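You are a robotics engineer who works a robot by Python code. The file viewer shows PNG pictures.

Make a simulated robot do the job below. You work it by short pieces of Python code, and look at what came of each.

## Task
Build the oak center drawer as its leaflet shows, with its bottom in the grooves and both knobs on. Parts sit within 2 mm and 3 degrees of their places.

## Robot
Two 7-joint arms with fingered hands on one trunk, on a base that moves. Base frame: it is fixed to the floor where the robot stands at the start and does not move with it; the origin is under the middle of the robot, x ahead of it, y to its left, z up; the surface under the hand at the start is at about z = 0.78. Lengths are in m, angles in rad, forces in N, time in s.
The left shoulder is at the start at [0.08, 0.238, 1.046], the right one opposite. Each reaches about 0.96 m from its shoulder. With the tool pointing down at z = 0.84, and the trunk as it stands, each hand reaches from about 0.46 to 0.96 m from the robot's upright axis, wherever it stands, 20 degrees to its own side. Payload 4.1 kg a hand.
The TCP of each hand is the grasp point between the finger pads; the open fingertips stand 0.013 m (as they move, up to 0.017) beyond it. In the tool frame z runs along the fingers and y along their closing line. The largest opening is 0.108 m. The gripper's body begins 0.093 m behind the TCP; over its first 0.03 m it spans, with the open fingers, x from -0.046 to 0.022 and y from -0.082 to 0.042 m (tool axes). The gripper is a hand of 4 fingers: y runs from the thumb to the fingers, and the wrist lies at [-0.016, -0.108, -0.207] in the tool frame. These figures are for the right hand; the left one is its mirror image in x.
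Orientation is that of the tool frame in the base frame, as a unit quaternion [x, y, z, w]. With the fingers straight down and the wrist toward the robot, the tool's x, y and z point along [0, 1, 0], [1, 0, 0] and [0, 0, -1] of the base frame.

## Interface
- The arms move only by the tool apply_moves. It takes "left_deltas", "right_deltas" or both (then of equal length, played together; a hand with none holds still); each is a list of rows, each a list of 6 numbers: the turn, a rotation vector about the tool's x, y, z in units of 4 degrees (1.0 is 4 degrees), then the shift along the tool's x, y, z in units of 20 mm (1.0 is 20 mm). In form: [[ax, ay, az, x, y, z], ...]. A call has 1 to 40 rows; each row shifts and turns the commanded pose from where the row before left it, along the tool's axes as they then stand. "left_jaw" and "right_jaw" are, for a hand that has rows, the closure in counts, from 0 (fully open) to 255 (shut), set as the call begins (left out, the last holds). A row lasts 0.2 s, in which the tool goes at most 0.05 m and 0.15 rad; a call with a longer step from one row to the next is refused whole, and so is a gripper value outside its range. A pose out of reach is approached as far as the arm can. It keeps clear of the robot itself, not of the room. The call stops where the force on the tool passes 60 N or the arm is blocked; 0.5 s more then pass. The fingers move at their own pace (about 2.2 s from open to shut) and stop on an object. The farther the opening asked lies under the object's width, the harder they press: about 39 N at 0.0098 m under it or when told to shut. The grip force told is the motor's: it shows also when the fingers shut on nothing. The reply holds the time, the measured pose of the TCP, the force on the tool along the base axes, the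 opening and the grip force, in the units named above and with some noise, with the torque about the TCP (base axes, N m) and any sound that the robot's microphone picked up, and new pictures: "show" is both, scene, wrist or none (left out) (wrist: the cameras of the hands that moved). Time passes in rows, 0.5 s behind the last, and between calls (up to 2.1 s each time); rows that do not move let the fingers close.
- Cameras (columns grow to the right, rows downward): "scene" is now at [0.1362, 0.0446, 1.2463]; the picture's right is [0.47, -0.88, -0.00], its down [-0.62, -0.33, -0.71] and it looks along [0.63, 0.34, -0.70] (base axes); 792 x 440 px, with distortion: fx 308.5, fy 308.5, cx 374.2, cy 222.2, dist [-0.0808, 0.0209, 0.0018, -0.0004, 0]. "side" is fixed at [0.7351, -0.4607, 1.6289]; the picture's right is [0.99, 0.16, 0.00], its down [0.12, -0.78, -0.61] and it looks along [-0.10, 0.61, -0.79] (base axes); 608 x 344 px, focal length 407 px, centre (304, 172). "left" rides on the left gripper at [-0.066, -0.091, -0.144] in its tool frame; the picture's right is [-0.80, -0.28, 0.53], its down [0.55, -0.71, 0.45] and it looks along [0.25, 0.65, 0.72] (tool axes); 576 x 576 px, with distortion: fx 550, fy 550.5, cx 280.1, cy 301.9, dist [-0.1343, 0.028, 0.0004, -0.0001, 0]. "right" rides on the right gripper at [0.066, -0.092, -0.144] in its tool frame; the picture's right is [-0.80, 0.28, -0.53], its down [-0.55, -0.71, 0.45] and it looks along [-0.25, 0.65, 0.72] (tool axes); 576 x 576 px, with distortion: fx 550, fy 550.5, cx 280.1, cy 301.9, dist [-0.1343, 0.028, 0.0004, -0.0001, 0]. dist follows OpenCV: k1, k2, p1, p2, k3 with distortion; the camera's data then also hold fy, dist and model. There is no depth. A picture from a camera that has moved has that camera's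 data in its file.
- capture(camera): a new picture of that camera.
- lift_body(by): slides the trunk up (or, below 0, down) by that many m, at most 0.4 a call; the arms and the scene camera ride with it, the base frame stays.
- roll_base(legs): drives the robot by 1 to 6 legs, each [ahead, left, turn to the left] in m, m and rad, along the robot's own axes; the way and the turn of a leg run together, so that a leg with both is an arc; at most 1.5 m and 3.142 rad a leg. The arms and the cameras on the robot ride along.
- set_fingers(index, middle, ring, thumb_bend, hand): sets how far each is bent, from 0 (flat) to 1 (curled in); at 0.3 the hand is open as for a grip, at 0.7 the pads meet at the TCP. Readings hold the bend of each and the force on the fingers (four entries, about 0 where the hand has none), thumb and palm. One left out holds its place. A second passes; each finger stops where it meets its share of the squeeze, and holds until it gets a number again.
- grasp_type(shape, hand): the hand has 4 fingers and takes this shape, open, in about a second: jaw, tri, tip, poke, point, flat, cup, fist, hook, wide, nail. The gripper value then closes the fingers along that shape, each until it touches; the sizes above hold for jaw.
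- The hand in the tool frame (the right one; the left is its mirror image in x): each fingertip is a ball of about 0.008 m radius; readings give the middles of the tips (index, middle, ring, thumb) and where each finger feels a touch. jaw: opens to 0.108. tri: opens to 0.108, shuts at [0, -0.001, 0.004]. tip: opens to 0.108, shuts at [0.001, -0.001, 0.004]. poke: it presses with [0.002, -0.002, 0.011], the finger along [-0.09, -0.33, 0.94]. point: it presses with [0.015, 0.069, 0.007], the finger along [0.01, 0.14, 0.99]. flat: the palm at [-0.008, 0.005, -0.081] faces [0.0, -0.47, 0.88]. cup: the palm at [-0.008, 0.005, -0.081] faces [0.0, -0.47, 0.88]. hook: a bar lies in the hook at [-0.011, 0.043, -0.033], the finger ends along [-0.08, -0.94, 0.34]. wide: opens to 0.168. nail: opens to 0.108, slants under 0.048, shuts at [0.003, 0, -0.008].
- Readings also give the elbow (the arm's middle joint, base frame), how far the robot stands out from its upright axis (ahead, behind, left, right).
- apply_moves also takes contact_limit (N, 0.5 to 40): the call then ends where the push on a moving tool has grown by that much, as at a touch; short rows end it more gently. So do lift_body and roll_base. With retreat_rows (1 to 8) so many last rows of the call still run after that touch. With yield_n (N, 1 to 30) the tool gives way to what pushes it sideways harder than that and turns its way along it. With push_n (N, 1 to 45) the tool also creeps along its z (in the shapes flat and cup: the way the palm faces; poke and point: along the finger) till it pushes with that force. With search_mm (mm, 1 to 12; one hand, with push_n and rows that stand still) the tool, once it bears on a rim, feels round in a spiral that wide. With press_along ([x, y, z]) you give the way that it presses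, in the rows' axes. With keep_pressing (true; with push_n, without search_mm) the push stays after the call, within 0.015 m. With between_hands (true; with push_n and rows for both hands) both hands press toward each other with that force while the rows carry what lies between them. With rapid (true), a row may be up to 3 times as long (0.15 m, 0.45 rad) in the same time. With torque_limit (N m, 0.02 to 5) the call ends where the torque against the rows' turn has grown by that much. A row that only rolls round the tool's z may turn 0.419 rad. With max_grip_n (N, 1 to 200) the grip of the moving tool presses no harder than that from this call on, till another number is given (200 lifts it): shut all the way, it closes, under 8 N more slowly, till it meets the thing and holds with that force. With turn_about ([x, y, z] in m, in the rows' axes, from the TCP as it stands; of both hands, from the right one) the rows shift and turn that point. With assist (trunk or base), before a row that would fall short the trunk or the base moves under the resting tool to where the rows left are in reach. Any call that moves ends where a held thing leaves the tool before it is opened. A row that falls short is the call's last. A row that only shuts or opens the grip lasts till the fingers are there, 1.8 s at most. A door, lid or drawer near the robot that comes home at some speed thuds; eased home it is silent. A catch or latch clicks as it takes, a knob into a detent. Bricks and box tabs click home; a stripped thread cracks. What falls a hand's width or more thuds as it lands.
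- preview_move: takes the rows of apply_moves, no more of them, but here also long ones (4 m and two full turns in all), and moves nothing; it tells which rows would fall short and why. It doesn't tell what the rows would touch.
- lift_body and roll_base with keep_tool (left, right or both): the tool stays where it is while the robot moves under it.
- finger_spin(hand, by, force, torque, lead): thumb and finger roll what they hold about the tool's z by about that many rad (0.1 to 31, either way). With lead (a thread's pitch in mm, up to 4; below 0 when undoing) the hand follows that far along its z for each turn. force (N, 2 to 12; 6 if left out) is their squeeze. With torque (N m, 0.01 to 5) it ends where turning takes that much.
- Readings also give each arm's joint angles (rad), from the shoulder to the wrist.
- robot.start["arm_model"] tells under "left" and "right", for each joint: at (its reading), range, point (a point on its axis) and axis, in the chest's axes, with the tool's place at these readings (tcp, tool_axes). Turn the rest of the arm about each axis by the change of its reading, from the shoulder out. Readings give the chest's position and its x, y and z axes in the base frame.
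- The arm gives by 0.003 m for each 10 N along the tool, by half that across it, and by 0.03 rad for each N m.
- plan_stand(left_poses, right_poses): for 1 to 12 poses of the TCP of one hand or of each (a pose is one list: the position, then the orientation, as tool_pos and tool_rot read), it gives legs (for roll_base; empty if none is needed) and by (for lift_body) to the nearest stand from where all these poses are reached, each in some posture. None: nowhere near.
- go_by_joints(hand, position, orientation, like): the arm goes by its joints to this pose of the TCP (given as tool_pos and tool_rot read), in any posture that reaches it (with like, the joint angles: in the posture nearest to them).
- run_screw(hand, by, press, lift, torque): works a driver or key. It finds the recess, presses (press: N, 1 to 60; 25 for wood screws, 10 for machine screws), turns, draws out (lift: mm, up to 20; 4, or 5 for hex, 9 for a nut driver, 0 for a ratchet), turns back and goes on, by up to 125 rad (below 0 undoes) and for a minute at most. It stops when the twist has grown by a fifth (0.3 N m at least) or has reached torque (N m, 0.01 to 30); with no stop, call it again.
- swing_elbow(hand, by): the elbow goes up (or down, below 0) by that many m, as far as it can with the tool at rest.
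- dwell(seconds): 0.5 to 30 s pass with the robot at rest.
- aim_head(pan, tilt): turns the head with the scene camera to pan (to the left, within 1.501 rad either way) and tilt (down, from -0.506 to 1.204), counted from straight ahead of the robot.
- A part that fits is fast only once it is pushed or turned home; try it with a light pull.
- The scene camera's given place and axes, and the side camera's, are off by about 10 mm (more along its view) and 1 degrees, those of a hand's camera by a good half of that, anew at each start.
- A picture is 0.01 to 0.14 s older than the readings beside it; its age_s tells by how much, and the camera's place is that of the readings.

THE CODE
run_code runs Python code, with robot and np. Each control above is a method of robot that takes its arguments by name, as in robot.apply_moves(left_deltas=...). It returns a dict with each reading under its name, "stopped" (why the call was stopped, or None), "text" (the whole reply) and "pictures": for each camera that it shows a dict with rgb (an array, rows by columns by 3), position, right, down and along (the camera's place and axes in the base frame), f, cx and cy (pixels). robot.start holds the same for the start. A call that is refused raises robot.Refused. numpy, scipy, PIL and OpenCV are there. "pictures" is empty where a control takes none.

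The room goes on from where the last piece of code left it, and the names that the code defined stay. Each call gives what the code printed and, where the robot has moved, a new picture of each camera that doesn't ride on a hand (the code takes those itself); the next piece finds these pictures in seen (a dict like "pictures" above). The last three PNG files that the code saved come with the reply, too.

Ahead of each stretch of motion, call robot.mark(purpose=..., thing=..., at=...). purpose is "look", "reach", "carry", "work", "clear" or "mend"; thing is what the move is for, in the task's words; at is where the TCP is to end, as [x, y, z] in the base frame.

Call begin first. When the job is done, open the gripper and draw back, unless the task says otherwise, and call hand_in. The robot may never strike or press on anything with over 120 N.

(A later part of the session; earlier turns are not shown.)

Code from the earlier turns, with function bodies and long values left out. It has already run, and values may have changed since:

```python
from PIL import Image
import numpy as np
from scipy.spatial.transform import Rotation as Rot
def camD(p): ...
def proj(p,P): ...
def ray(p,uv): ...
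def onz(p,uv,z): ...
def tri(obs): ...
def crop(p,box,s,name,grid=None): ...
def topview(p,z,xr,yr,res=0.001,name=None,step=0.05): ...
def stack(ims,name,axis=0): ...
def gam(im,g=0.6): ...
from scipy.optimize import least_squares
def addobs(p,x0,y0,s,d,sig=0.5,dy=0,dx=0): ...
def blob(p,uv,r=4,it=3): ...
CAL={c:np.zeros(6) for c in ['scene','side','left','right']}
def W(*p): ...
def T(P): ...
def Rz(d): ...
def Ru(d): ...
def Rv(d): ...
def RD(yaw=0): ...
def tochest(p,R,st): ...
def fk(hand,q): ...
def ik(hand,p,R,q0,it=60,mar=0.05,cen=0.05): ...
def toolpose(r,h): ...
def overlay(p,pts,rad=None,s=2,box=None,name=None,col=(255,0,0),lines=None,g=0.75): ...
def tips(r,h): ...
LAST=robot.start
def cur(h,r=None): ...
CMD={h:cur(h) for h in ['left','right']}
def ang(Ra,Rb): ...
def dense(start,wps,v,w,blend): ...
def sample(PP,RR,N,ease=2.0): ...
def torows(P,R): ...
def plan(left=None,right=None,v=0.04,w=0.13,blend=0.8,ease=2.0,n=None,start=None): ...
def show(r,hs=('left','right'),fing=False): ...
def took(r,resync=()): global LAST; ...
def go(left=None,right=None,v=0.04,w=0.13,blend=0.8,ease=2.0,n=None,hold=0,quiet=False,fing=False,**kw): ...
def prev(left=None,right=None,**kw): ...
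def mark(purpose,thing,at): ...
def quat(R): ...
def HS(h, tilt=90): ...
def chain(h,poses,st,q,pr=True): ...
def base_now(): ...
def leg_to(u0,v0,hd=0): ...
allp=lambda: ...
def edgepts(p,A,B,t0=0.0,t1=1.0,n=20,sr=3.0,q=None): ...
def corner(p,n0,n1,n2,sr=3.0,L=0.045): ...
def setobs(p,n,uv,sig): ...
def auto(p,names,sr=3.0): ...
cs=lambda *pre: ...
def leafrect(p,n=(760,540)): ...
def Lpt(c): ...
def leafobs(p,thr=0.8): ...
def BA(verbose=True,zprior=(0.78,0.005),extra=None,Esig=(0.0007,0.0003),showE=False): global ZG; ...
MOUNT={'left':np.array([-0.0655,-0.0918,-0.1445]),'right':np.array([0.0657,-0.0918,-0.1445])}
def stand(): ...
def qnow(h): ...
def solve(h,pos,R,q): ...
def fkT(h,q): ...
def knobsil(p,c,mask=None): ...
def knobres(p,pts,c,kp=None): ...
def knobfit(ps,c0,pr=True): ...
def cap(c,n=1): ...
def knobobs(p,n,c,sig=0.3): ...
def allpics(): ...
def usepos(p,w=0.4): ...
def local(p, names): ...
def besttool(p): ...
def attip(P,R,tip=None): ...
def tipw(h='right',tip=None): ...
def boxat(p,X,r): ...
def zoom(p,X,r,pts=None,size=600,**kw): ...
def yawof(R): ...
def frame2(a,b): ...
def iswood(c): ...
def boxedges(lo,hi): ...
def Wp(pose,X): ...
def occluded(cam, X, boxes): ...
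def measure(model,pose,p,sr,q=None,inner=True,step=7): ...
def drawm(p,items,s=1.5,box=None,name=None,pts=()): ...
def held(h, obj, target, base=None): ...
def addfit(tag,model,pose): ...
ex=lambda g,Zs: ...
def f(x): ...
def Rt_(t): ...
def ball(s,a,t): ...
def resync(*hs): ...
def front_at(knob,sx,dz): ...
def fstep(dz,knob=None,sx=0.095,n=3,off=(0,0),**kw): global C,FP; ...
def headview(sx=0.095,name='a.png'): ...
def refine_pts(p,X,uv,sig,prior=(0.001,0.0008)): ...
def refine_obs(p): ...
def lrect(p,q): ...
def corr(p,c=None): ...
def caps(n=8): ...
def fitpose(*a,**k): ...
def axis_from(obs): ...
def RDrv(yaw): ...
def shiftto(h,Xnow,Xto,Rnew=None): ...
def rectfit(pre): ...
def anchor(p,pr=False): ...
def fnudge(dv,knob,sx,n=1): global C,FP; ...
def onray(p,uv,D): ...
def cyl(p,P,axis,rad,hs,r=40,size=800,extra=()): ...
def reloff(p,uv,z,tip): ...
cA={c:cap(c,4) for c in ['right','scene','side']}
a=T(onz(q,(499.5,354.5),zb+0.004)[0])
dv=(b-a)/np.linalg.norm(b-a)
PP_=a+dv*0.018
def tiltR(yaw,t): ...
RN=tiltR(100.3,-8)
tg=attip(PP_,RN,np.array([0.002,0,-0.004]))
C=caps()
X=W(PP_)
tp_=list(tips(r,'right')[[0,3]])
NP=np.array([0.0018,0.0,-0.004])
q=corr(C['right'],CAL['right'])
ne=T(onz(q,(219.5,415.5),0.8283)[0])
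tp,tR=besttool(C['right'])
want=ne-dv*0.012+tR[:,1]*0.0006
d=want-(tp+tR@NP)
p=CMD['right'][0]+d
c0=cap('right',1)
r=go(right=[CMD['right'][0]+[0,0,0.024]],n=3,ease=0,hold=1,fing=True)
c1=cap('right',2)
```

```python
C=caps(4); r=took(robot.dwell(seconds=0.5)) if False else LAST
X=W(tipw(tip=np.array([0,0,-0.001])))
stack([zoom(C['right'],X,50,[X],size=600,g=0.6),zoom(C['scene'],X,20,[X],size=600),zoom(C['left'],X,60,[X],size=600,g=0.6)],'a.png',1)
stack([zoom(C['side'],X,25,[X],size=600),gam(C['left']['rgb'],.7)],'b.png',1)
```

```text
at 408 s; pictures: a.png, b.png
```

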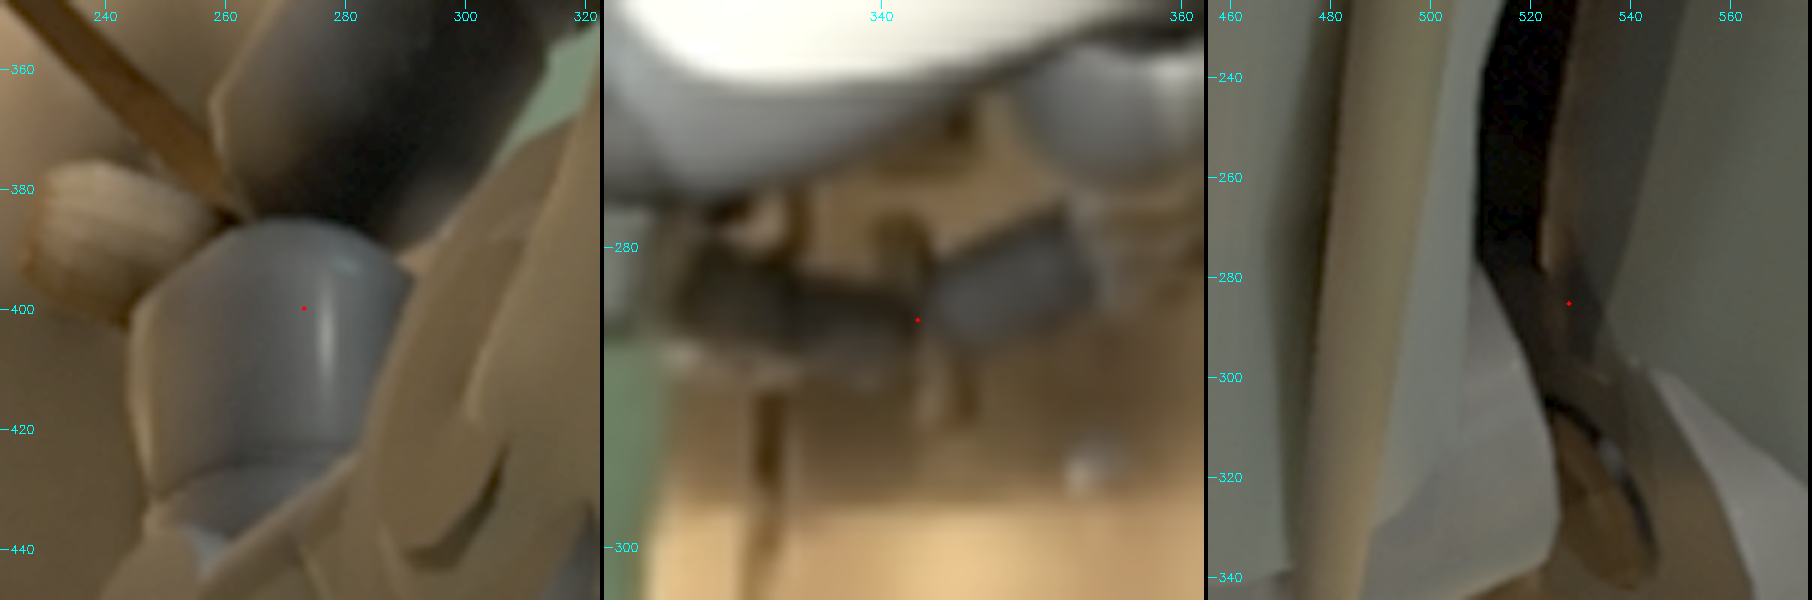

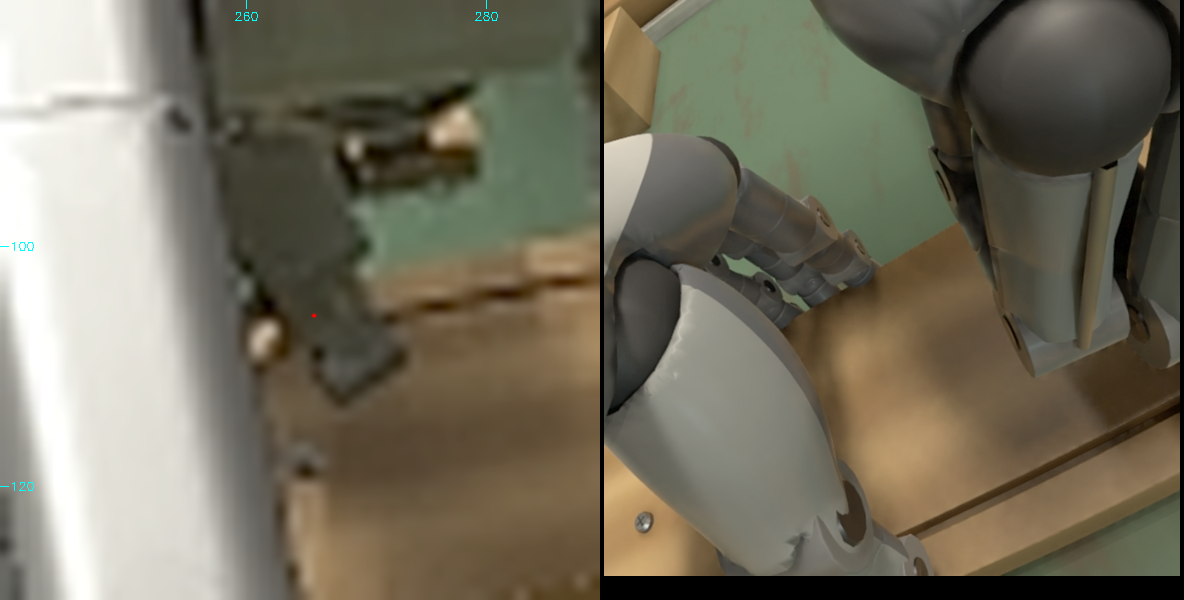

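```python
def dowelfit(obsA,obsB,edges,x0,L=0.03):
    # end A seen at obsA, end B at obsB, edges: (pic, uv) on the silhouette
    def mk(x): 
        d=x[3:]/np.linalg.norm(x[3:]); return x[:3],d
    def f(x):
        A,d=mk(x); r=[(np.linalg.norm(x[3:])-1)*10]
        for p,uv,s in obsA: r+=list((proj(corr(p),W(A))[0]-uv)/s)
        for p,uv,s in obsB: r+=list((proj(corr(p),W(A+L*d))[0]-uv)/s)
        for p,uv in edges:
            q=corr(p); rd=T(ray(q,uv)[0]); n=np.cross(rd,d); n/=np.linalg.norm(n); r.append((abs((T(q['position'])-A)@n)-0.004)/0.0002)
        return np.array(r)
    s=least_squares(f,x0,x_scale=[1e-3]*3+[0.03]*3); print('res',s.fun.round(1)); return mk(s.x)
A,d=dowelfit([(C['scene'],(344.3,290.6),0.5),(C['right'],(229,387),1.5),(C['side'],(261.3,107.7),0.8)],[(C['scene'],(341.3,279.2),0.5)],[(C['right'],(240,375.3)),(C['right'],(256,381)),(C['right'],(233,400)),(C['right'],(243,403.5))],np.r_[-0.109,0.58,0.845,-0.1,0.9,0.3])
tp,tR=besttool(C['right']); print(A,d); DA=tR.T@(A-tp); DD=tR.T@d; print('tool',DA,DD,DA+0.03*DD)
stack([cyl(C['right'],A,d,0.004,[0.001,0.01,0.029],r=50,size=600),cyl(C['scene'],A,d,0.004,[0.0,0.030],r=15,size=600)],'a.png',1)
```

```text
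res [-0.   1.8  1.8  1.2 -1.2 -0.3  1.4 -1.3 -1.  -0.2  0.8  0.3 -0.2]
[-0.1055  0.579   0.8466] [-0.3739  0.9169  0.1394]
tool [ 0.0151 -0.0049 -0.0009] [-0.9797  0.2004 -0.0004] [-0.0142  0.0011 -0.0009]
at 408 s; pictures: a.png
```

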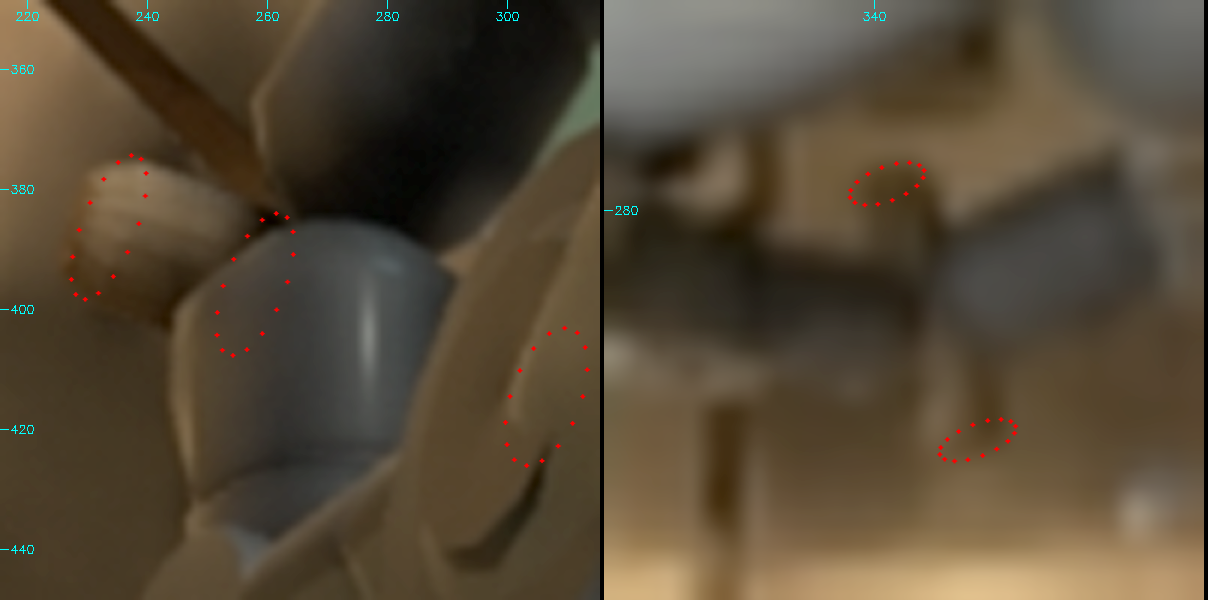

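```python
def onplane_tool(p,uv,h,x):
    tp,tR=besttool(C[h]); q=corr(p); o=tR.T@(T(q['position'])-tp); d=tR.T@T(ray(q,uv)[0]); t=(x-o[0])/d[0]; return o+t*d
Image.fromarray(gam(crop(C['left'],(300,0,576,400),3,None,20),.6)).save('a.png')
for nm,uv,x in [('ringPIP',(408,330),-0.037),('ringPIPlow',(430,375),-0.033),('ringDIP',(333,165),-0.037),('midPIP',(533,325),-0.019),('midlow',(560,368),-0.016),('MCP',(465,90),-0.03)]:
    print(nm,onplane_tool(C['left'],uv,'right',x))
tp,tR=besttool(C['right'])
def onplane_t2(p,uv,x):
    q=corr(p); o=tR.T@(T(q['position'])-tp); d=tR.T@T(ray(q,uv)[0]); t=(x-o[0])/d[0]; return o+t*d
Image.fromarray(gam(crop(C['right'],(180,120,576,576),2,None,20),.6)).save('b.png')
```

```text
ringPIP [-0.037   0.0095 -0.0278]
ringPIPlow [-0.033   0.0045  0.0008]
ringDIP [-0.037  -0.0021 -0.0612]
midPIP [-0.019   0.0227 -0.028 ]
midlow [-0.016   0.0271 -0.0158]
MCP [-0.03    0.0257 -0.0826]
at 408 s; pictures: a.png, b.png
```

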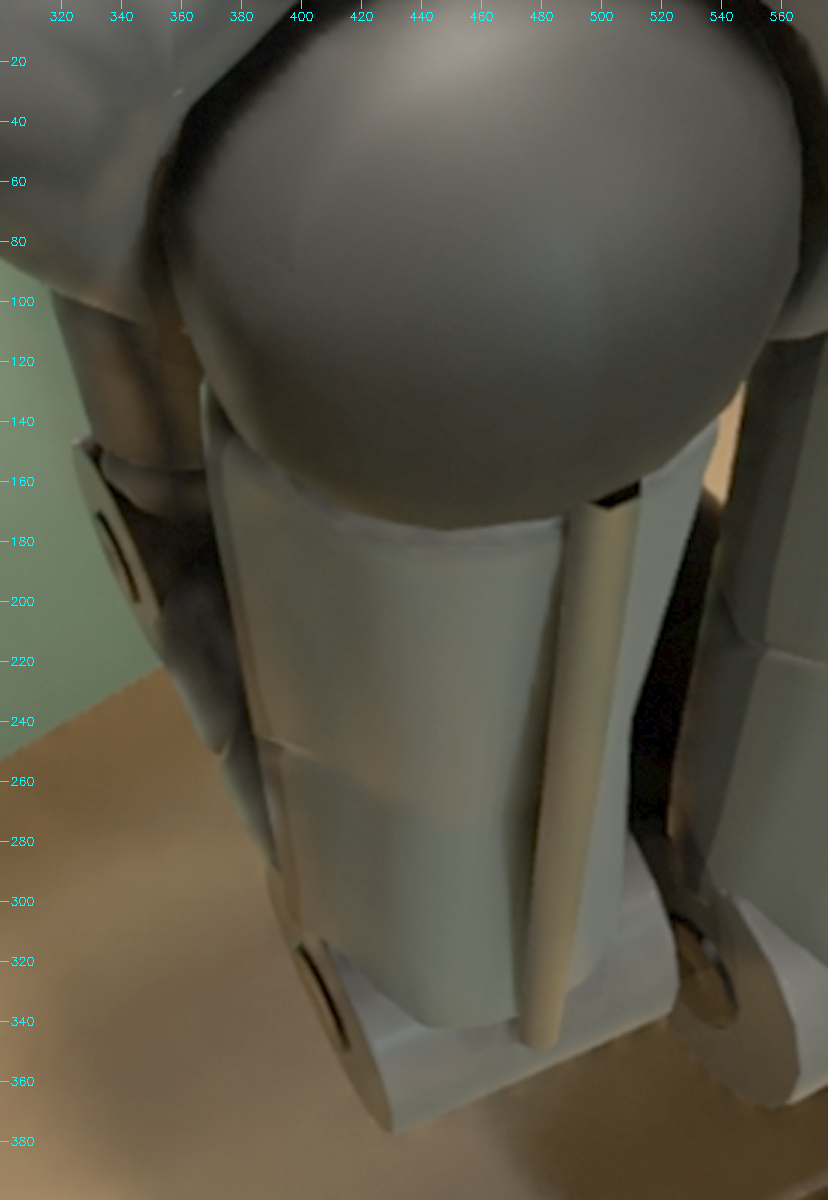

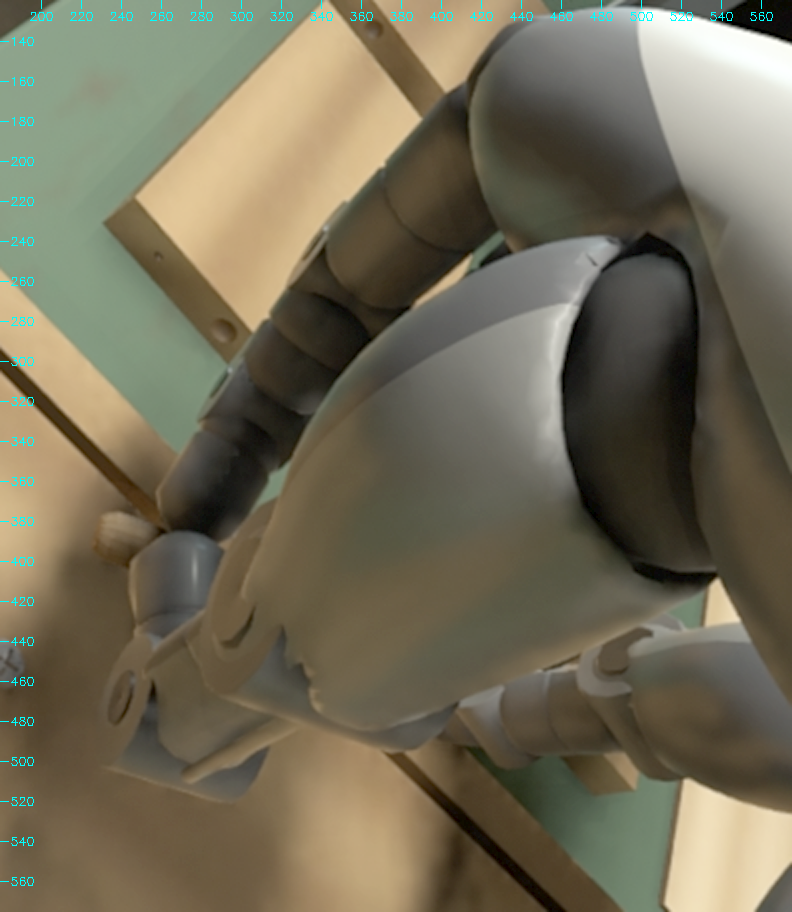

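```python
hn0=T(onz(corr(cA['right']),blob(cA['right'],(212.5,436),13),0.8119)[0]); print('hole',hn0, T(onz(corr(C['side']),blob(C['side'],(301.5,241),2.5),0.8119)[0]))
DB=DA+0.03*DD
def Rroll(R,deg): return R@Rot.from_rotvec([0,0,np.radians(deg)]).as_matrix()
for rl in (7,-7):
    Rf=Rroll(Rz(-95)@HS('right',81),rl); print(rl,Rf@DD)
Rf=Rroll(Rz(-95)@HS('right',81),7)
tf=attip(hn0+[0,0,0.008],Rf,DB)
p=CMD['right'][0]
wps=[(p+[0.05,-0.01,0.035],RD(85)),(np.array([0.15,0.60,0.90]),Rz(10)@HS('right',35)),(np.array([0.27,0.59,0.89]),Rz(-70)@HS('right',70)),(tf[0]+[0,0,0.03],Rf),tf]
r=prev(right=wps)
chain('right',[('now',)+CMD['right']]+[('w',)+w for w in wps],stand(),qnow('right'))
```

```text
hole [0.2978 0.5943 0.8119] [0.2971 0.592  0.8119]
7 [ 0.0656 -0.1627 -0.9845]
-7 [ 0.3041 -0.1759 -0.9362]
32 rows: every row is in reach
right fingertips at the last pose, as now bent (base frame): [[0.663, -0.047, 0.835], [0.607, -0.053, 0.833], [0.596, -0.051, 0.817], [0.657, -0.031, 0.836]]
  now          [ 0.91  0.56 -1.11  2.08  1.11 -1.1  -0.26] err 0.0000 0.0000 elbow [0.32 0.5  1.01]
  w            [ 0.94  0.72 -1.09  2.21  1.14 -1.1   0.08] err 0.0000 0.0000 elbow [0.37 0.49 1.04]
  w            [ 0.24  1.17 -0.57  2.38  0.88 -0.81  1.13] err 0.0000 0.0000 elbow [0.53 0.27 1.04]
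  w            [-0.38  0.11 -0.19  2.31 -0.59 -0.77  1.99] err 0.0000 0.0001 elbow [0.22 0.05 0.82]
  w            [-0.34 -0.2  -0.07  2.02 -1.29 -0.7   2.68] err 0.0002 0.0002 elbow [0.11 0.08 0.82]
  w            [-0.35 -0.24 -0.01  1.93 -1.4  -0.61  2.81] err 0.0000 0.0003 elbow [0.1  0.08 0.83]
at 408 s; pictures: scene, side
```

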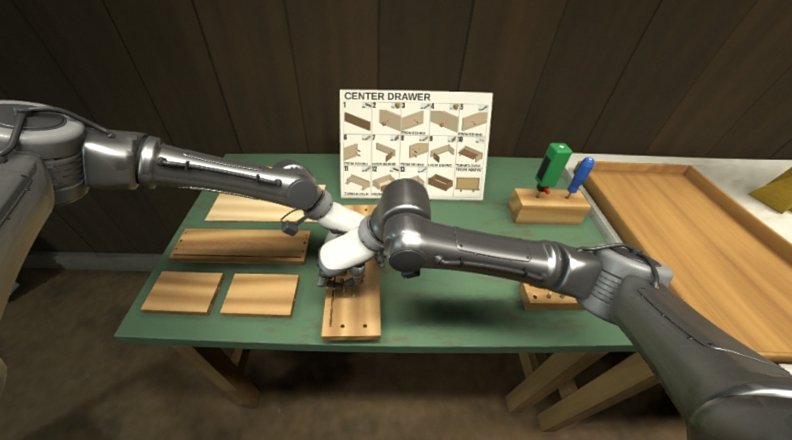

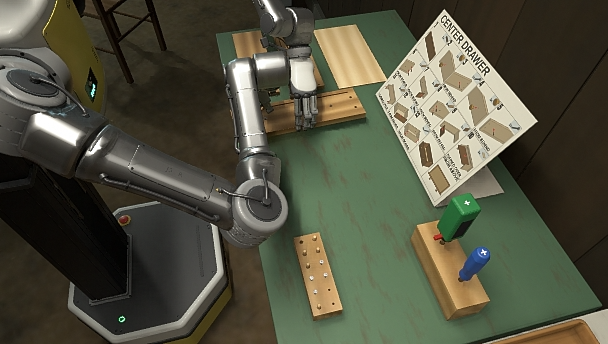

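```python
anchor(cA['right'],True)
print('hole',T(onz(corr(cA['right']),blob(cA['right'],(212.5,436),13),0.8119)[0]),T(onz(corr(C['scene']),blob(C['scene'],(534,296),2.5),0.8119)[0]))
for yw in (90,100,110):
    Rn=Rroll(tiltR(yw,-80),7); print(Rn@-DD)
    tn=attip(hn0+[0,0,0.008],Rn,DA)
    wps2=[(p+[0.05,-0.01,0.03],tiltR(100,-15)),(np.array([0.22,0.59,0.88]),tiltR(yw,-65)),(tn[0]+[0,0,0.025],Rn),tn]
    r=prev(right=wps2)
    chain('right',[('now',)+CMD['right']]+[('w',)+w for w in wps2],stand(),qnow('right'))
```

```text
right (27, 0, 24) mad 0.17 [0.   0.01 0.01] [-0.6 -0.9 -0.3]
hole [0.2972 0.5932 0.8119] [0.2966 0.5916 0.8119]
[ 0.0795 -0.1727 -0.9818]
14 rows: every row is in reach
right fingertips at the last pose, as now bent (base frame): [[0.656, -0.029, 0.832], [0.614, -0.06, 0.852], [0.612, -0.067, 0.871], [0.662, -0.045, 0.831]]
  now          [ 0.91  0.56 -1.11  2.08  1.11 -1.1  -0.26] err 0.0000 0.0000 elbow [0.32 0.5  1.01]
  w            [ 0.91  0.74 -1.13  2.27  1.02 -1.04 -0.2 ] err 0.0000 0.0000 elbow [0.38 0.48 1.04]
  w            [-0.09  1.28 -0.64  2.18 -0.86 -0.11  0.47] err 0.0000 0.0003 elbow [0.55 0.17 1.06]
  w            [-0.38  0.7  -0.08  1.91 -0.81  0.49  0.02] err 0.0000 0.0000 elbow [0.43 0.06 0.91]
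  w            [-0.38  0.65 -0.09  1.85 -0.78  0.52 -0.05] err 0.0000 0.0000 elbow [0.42 0.06 0.9 ]
[ 0.1083 -0.1563 -0.9818]
14 rows: every row is in reach
right fingertips at the last pose, as now bent (base frame): [[0.655, -0.03, 0.832], [0.619, -0.069, 0.852], [0.618, -0.076, 0.871], [0.663, -0.045, 0.831]]
  now          [ 0.91  0.56 -1.11  2.08  1.11 -1.1  -0.26] err 0.0000 0.0000 elbow [0.32 0.5  1.01]
  w            [ 0.91  0.74 -1.13  2.27  1.02 -1.04 -0.2 ] err 0.0000 0.0000 elbow [0.38 0.48 1.04]
  w            [-0.11  1.29 -0.62  2.18 -0.33  0.08 -0.11] err 0.0000 0.0003 elbow [0.55 0.17 1.06]
  w            [-0.33  0.96 -0.27  1.89 -0.33  0.53 -0.34] err 0.0000 0.0000 elbow [0.5  0.09 0.97]
  w            [-0.32  0.92 -0.3   1.83 -0.35  0.57 -0.37] err 0.0000 0.0000 elbow [0.49 0.09 0.96]
[ 0.1338 -0.1351 -0.9818]
14 rows: every row is in reach
right fingertips at the last pose, as now bent (base frame): [[0.654, -0.032, 0.832], [0.625, -0.076, 0.852], [0.625, -0.083, 0.871], [0.665, -0.045, 0.831]]
  now          [ 0.91  0.56 -1.11  2.08  1.11 -1.1  -0.26] err 0.0000 0.0000 elbow [0.32 0.5  1.01]
  w            [ 0.91  0.74 -1.13  2.27  1.02 -1.04 -0.2 ] err 0.0000 0.0000 elbow [0.38 0.48 1.04]
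  w            [ 0.07  1.44 -0.84  2.19  0.15  0.23 -0.57] err 0.0000 0.0002 elbow [0.57 0.21 1.12]
  w            [-0.17  1.27 -0.62  1.89  0.16  0.67 -0.73] err 0.0000 0.0000 elbow [0.55 0.16 1.06]
  w            [-0.14  1.23 -0.66  1.82  0.14  0.7  -0.75] err 0.0000 0.0000 elbow [0.55 0.16 1.04]
at 408 s; pictures: scene, side
```

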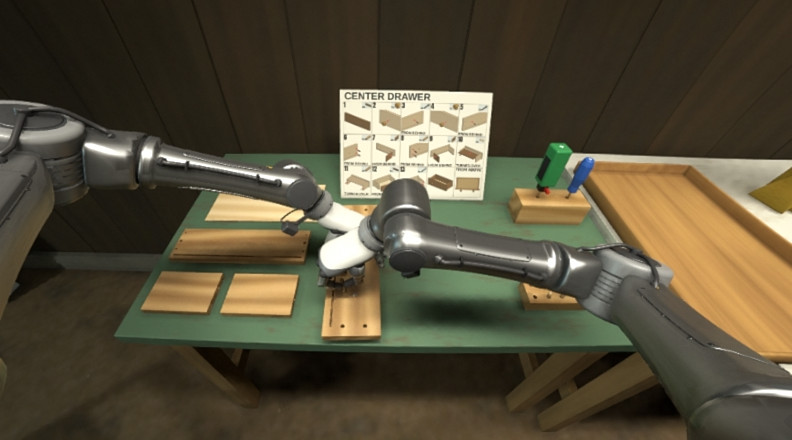

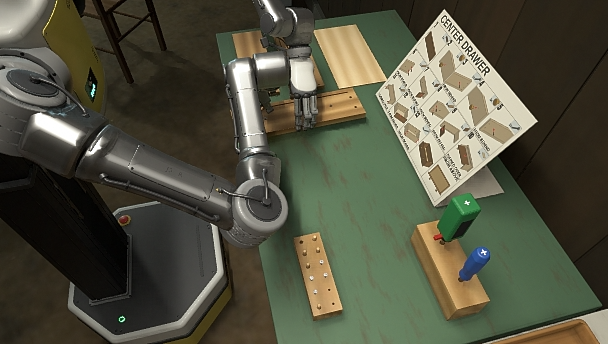

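```python
hn0=np.array([0.2971,0.5925,0.8119])
Rn=Rroll(tiltR(80,-85),7); print(Rn@-DD)
tn=attip(hn0+[0,0,0.007],Rn,DA); print('cam',tn[0]+Rn@MOUNT['right'])
mark('mend','dowel',tn[0]-[0,0,0.008])
wps2=[(p+[0.04,-0.008,0.028],tiltR(100,-12)),(np.array([0.2,0.585,0.885]),tiltR(92,-62)),(tn[0]+[-0.004,-0.003,0.028],Rn),tn]
r=go(right=wps2,v=0.03,w=0.10,hold=2,fing=True)
C=caps(6)
X=W(tipw(tip=DA)); Xb=W(tipw(tip=DB))
stack([zoom(C['right'],X,60,[X,W(hn0)],size=600,g=0.7),zoom(C['scene'],X,20,[X,Xb,W(hn0)],size=600),zoom(C['side'],X,20,[X,Xb,W(hn0)],size=600)],'a.png',1)
```

```text
[ 0.0633 -0.099  -0.9931]
cam [0.3502 0.4325 0.7709]
right p [0.296  0.5948 0.8314] d(mm) [ 1.5 -0.5 -3. ] dR [-0.3  0.1 -0.1] F [ 0.2 -0.8  1. ] M [ 0.02 -0.01  0.  ] w 0.0 g 4.8
   ff [3.9, 0.0, 0.1, 0.1, 3.7, 0.0] tips [[0.0027, 0.0064, -0.0073], [-0.0091, -0.0039, -0.061], [-0.027, -0.0054, -0.0685], [0.0024, -0.0075, -0.008]] bend [0.73, 1.0, 1.0, 0.28]
  | left_mean force: [-0.09, -0.02, -3.72] | left_touch: [[-0.0091, 0.0547, 0.0017], [0.0096, 0.0544, 0.0046], [0.0281, 0.0543, 0.0015], [0.0067, -0.057, 0.0003]] | right_mean force: [0.04, -0.1, 0.13] | right_touch: [[-0.0004, 0.0044, -0.0004], -, -, [-0.0011, -0.0033, -0.0015]] | right joints allow a turn about the tool's z of: [2.094, -3.491]
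at 413 s; pictures: scene, side, a.png
```

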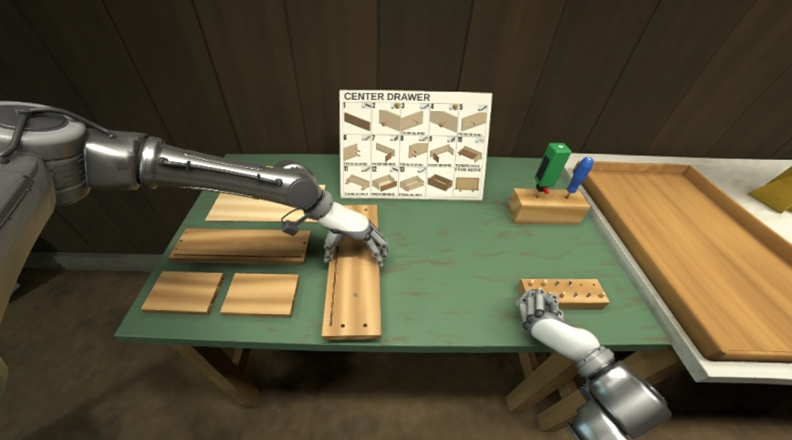

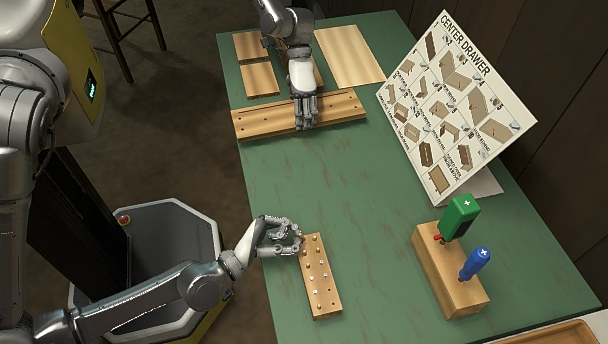

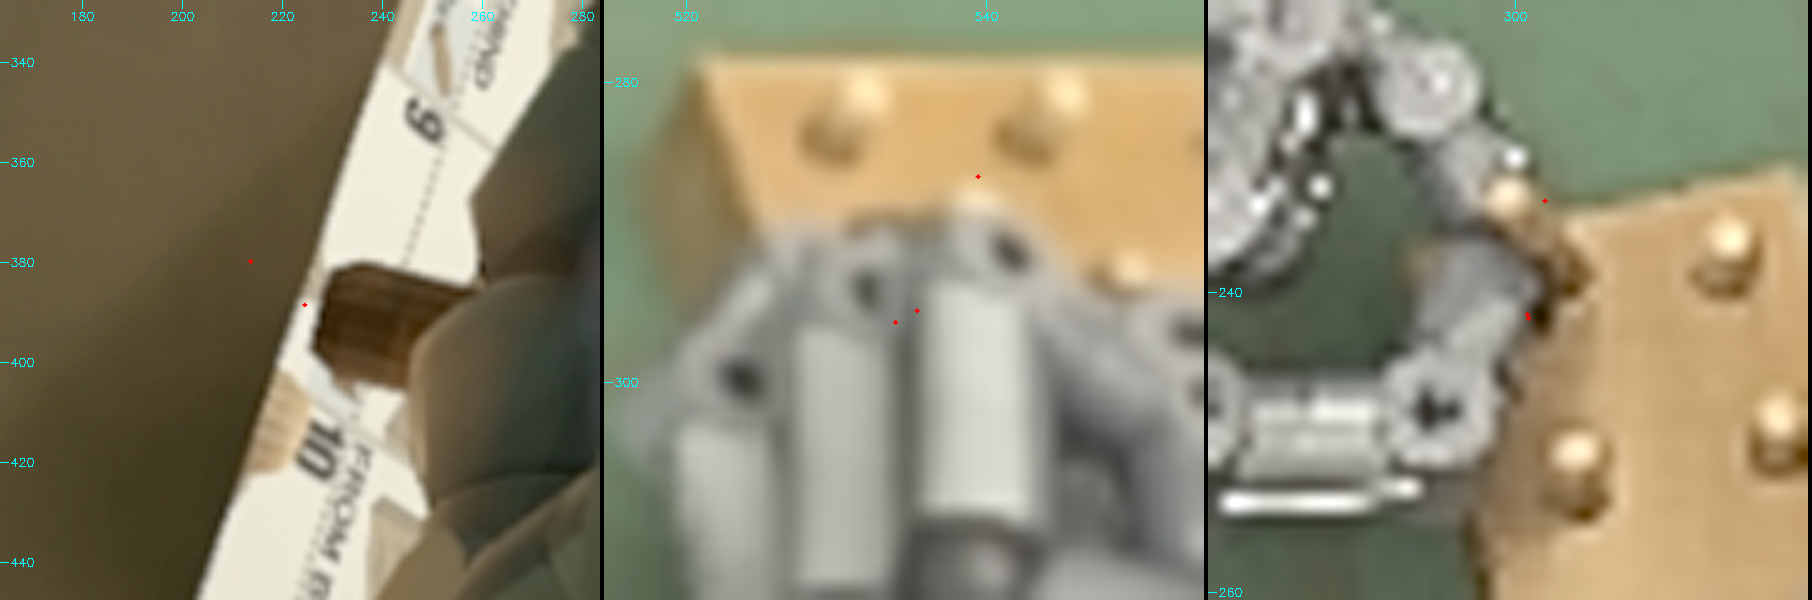

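```python
A,d=dowelfit([(C['right'],(228.3,391.3),1.0),(C['side'],(303.2,238.3),1.5)],[(C['scene'],(539.5,288.2),0.6),(C['side'],(299.6,233.6),0.3)],[(C['right'],(237,380)),(C['right'],(256,384.5)),(C['right'],(233,403.3)),(C['right'],(244,405.3))],np.r_[0.297,0.6,0.818,0,-0.3,0.9])
tp,tR=besttool(C['right']); print(A,d,A+0.03*d); print('tool',tR.T@(A-tp),tR.T@d,tR.T@(A+0.03*d-tp))
stack([cyl(C['right'],A,d,0.004,[0.001,0.01,0.029],r=50,size=600),cyl(C['scene'],A,d,0.004,[0.0,0.030],r=15,size=600),cyl(C['side'],A,d,0.004,[0.0,0.030],r=12,size=600)],'a.png',1)
stack([gam(C['right']['rgb'],.7),gam(C['left']['rgb'],.7)],'b.png',1)
```

```text
res [-0.   0.1 -1.4  1.7 -0.4  0.1 -0.1 -0.7 -0.8 -0.7 -0.3 -0.4 -1.7]
[0.2944 0.6042 0.8204] [ 0.0066 -0.4773  0.8787] [0.2946 0.5898 0.8467]
tool [0.0114 0.0018 0.0099] [-0.837   0.0139 -0.5471] [-0.0137  0.0022 -0.0065]
at 413 s; pictures: a.png, b.png
```

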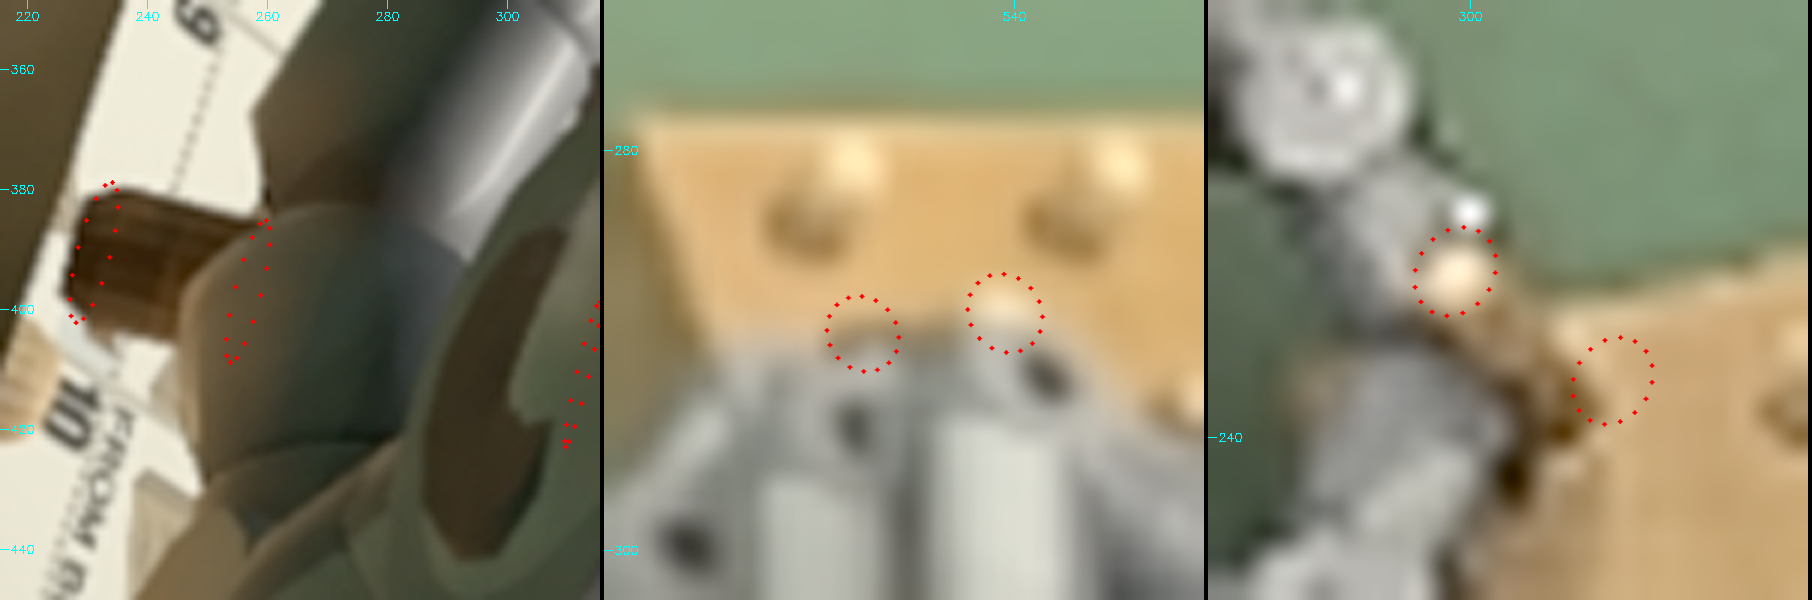

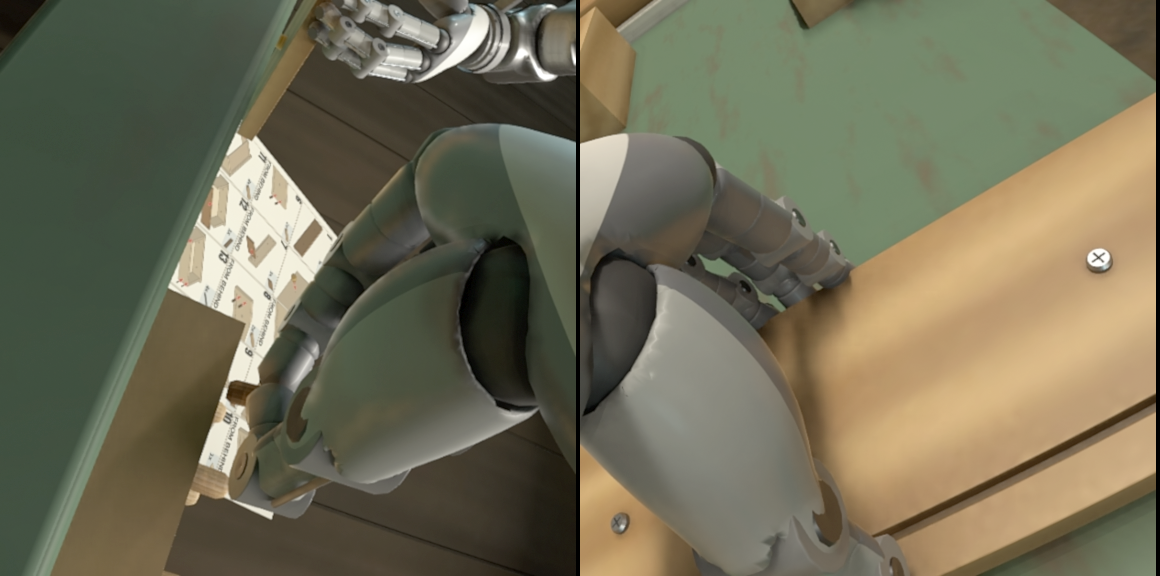

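```python
S2=cap('side',24); anchor(S2)
im=gam(crop(S2,(292,226,316,250),30,None,4),0.8)
A,d=dowelfit([(C['right'],(228.3,391.6),0.8),(S2,(302.8,238.7),0.4)],[(C['scene'],(539.5,288.2),0.6),(S2,(299.6,233.6),0.3)],[(C['right'],(237,380)),(C['right'],(256,384.5)),(C['right'],(233,403.3)),(C['right'],(244,405.3))],np.r_[0.297,0.6,0.818,0,-0.3,0.9])
print(A,d,A+0.03*d); print('tool',tR.T@(A-tp),tR.T@d,tR.T@(A+0.03*d-tp)); print(tp,cur('right')[0],C['right']['E'])
stack([im,cyl(S2,A,d,0.004,[0.0,0.030],r=12,size=720,extra=[W(hn0)])],'a.png',1)
stack([cyl(C['right'],A,d,0.004,[0.001,0.01,0.029],r=30,size=720)],'b.png',1)
```

```text
res [-0.   0.5 -2.1  1.5  1.5  0.5 -0.4 -0.9 -1.3 -1.2 -0.6 -1.  -2.3]
[0.2963 0.5985 0.819 ] [-0.0513 -0.2953  0.954 ] [0.2947 0.5897 0.8477]
tool [ 0.0129 -0.0012  0.0048] [-0.9157  0.1133 -0.3855] [-0.0146  0.0022 -0.0067]
[0.296  0.5949 0.8323] [0.296  0.5948 0.8314] [ 0.0007 -0.0016  0.0007  0.0003 -0.0005  0.0006]
at 413 s; pictures: a.png, b.png
```

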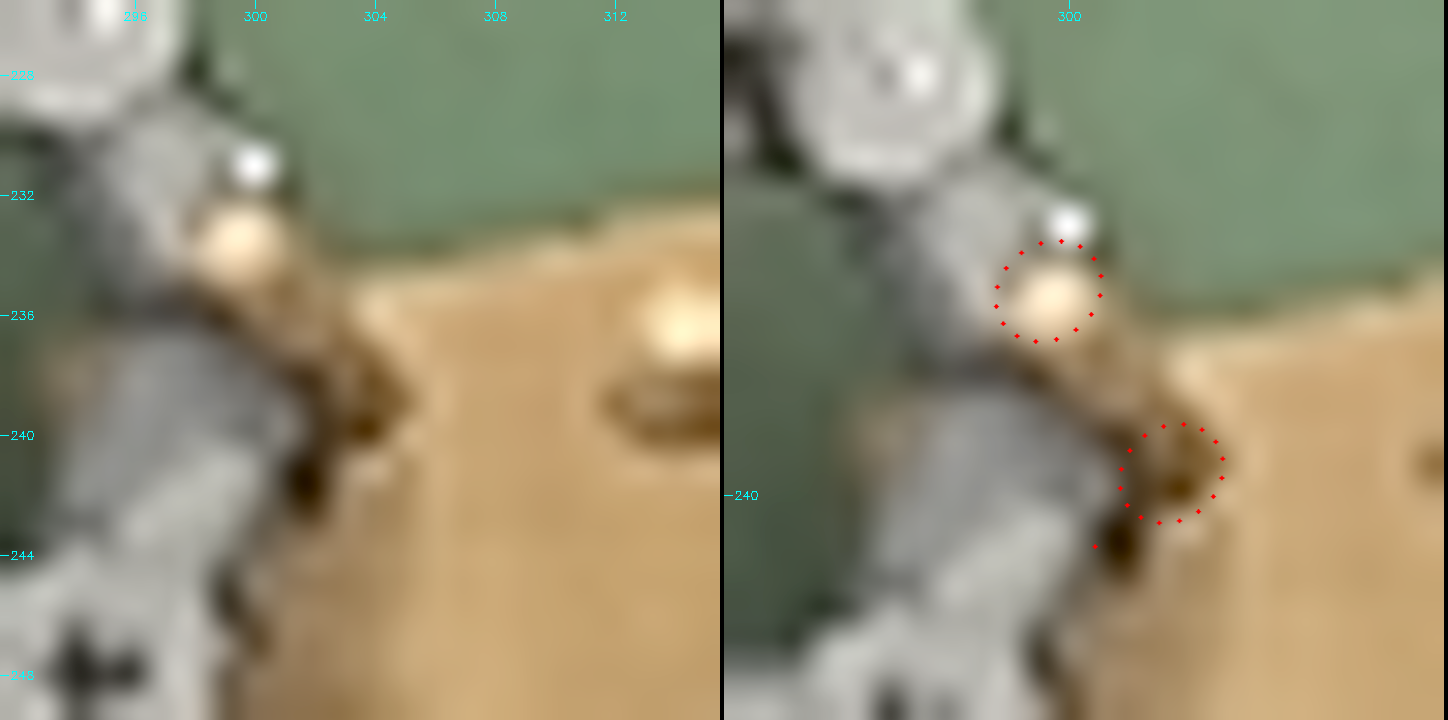

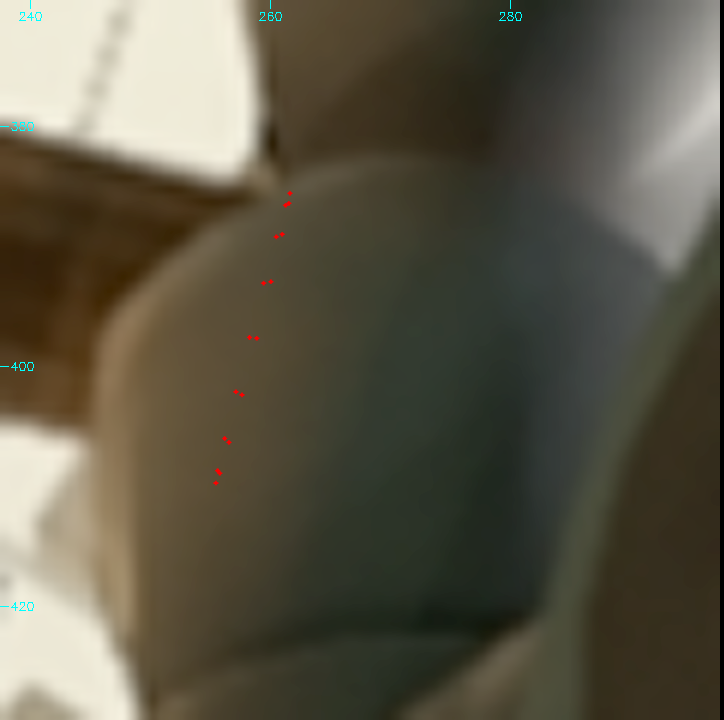

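```python
DA=tR.T@(A-tp); DD=tR.T@d; DB=DA+0.03*DD
dR=Rot.align_vectors([[0,0,1.]],[d])[0].as_matrix()
CMD['right']=(tp.copy(),tR.copy())
t=shiftto('right',A,hn0+[0,0,0.0045],dR@tR)
r=go(right=[t],n=5,hold=2,fing=True)
C=caps(10)
A2=tipw(tip=DA); d2=cur('right')[1]@DD; print(A2,d2)
stack([cyl(C['right'],A2,d2,0.004,[0.001,0.005],r=40,size=640,extra=[W(hn0)]),cyl(C['scene'],A2,d2,0.004,[0.0,0.030],r=15,size=600,extra=[W(hn0)]),cyl(C['side'],A2,d2,0.004,[0.0,0.030],r=12,size=600,extra=[W(hn0)])],'a.png',1)
```

```text
right p [0.2957 0.5932 0.8292] d(mm) [-1.9  0.2 -1. ] dR [-0.1 -0.   0.1] F [-0.2  0.1 -0.2] M [0.01 0.03 0.04] w 0.0 g 4.7
   ff [3.7, 0.1, 0.1, 0.0, 3.7, 0.0] tips [[0.0027, 0.0064, -0.0073], [-0.0091, -0.0039, -0.061], [-0.027, -0.0054, -0.0685], [0.0024, -0.0075, -0.008]] bend [0.73, 1.0, 1.0, 0.28]
  | left_mean force: [0.27, -0.05, -3.92] | left_touch: [[-0.0092, 0.0545, 0.0022], [0.0092, 0.0553, 0.0052], [0.0268, 0.0545, 0.0007], [0.0068, -0.0573, -0.0005]] | right_mean force: [-0.13, -0.2, 0.09] | right_touch: [[0.0002, 0.0036, -0.0011], -, -, [-0.0013, -0.003, -0.0011]] | right joints allow a turn about the tool's z of: [1.571, -2.793]
[0.2952 0.5927 0.8154] [-0.0001  0.002   1.    ]
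at 415 s; pictures: scene, side, a.png
```

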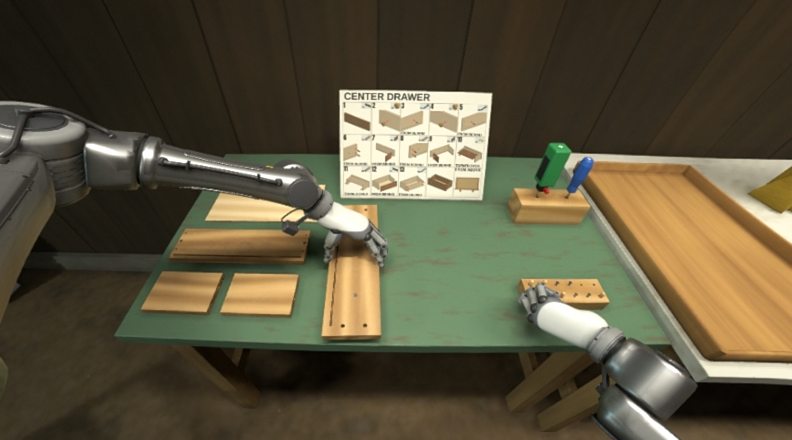

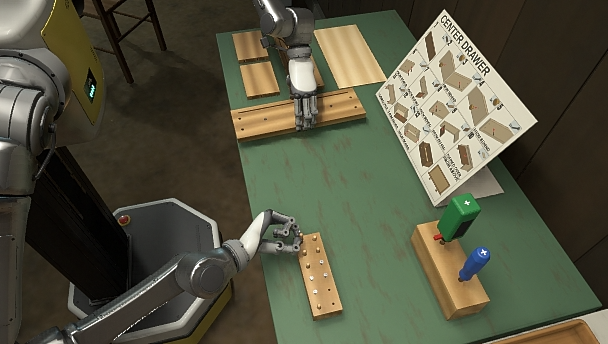

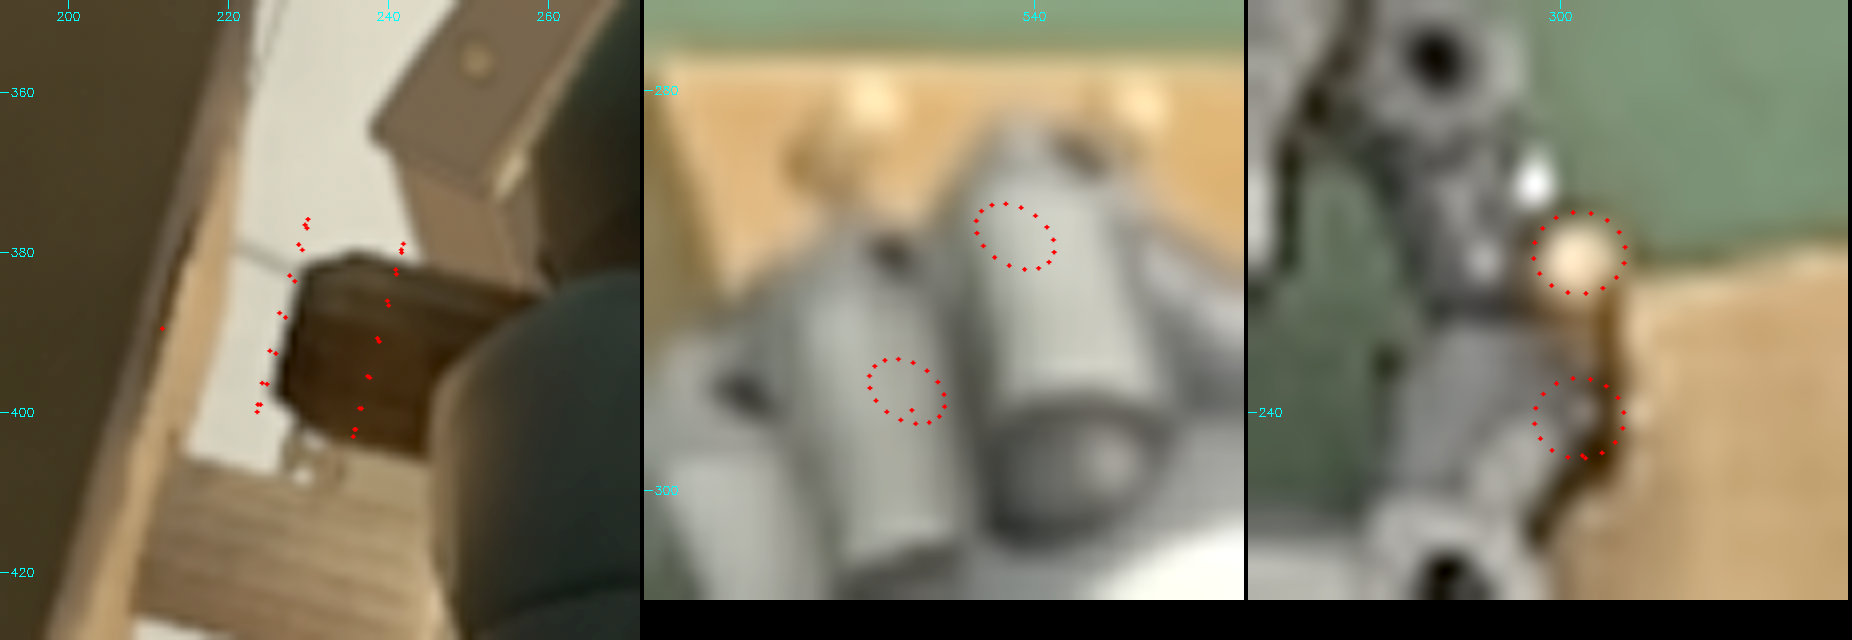

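```python
p=CMD['right'][0]+[0.0012,-0.0002,0]
r=go(right=[p+[0,0,-0.002],p+[0,0,-0.0095]],v=0.0018,ease=0,blend=0.2,contact_limit=2,fing=True)
c1=cap('right',3); anchor(c1); A2=tipw(tip=DA); print(A2)
stack([cyl(c1,A2,d2,0.004,[0.001,0.005],r=40,size=640,extra=[W(hn0)])],'a.png',1)
```

```text
right p [0.2973 0.5938 0.8206] d(mm) [-1.5  1.  -0.1] dR [-0.1 -0.   0.1] F [-0.1 -0.2 -0.1] M [ 0.03 -0.01  0.02] w 0.0 g 4.3
   ff [3.9, 0.0, 0.0, 0.1, 3.7, 0.0] tips [[0.0027, 0.0064, -0.0073], [-0.0091, -0.0039, -0.061], [-0.027, -0.0054, -0.0685], [0.0024, -0.0075, -0.008]] bend [0.73, 1.0, 1.0, 0.28]
  | left_touch: [[-0.0086, 0.0553, 0.002], [0.0088, 0.0548, 0.0051], [0.0277, 0.0557, 0.0013], [0.0067, -0.0566, 0.0]] | right_touch: [[-0.0004, 0.0041, -0.0013], -, -, [-0.0014, -0.0033, -0.0004]] | right joints allow a turn about the tool's z of: [1.571, -2.793]
[0.2968 0.5933 0.8068]
at 417 s; pictures: scene, side, a.png
```

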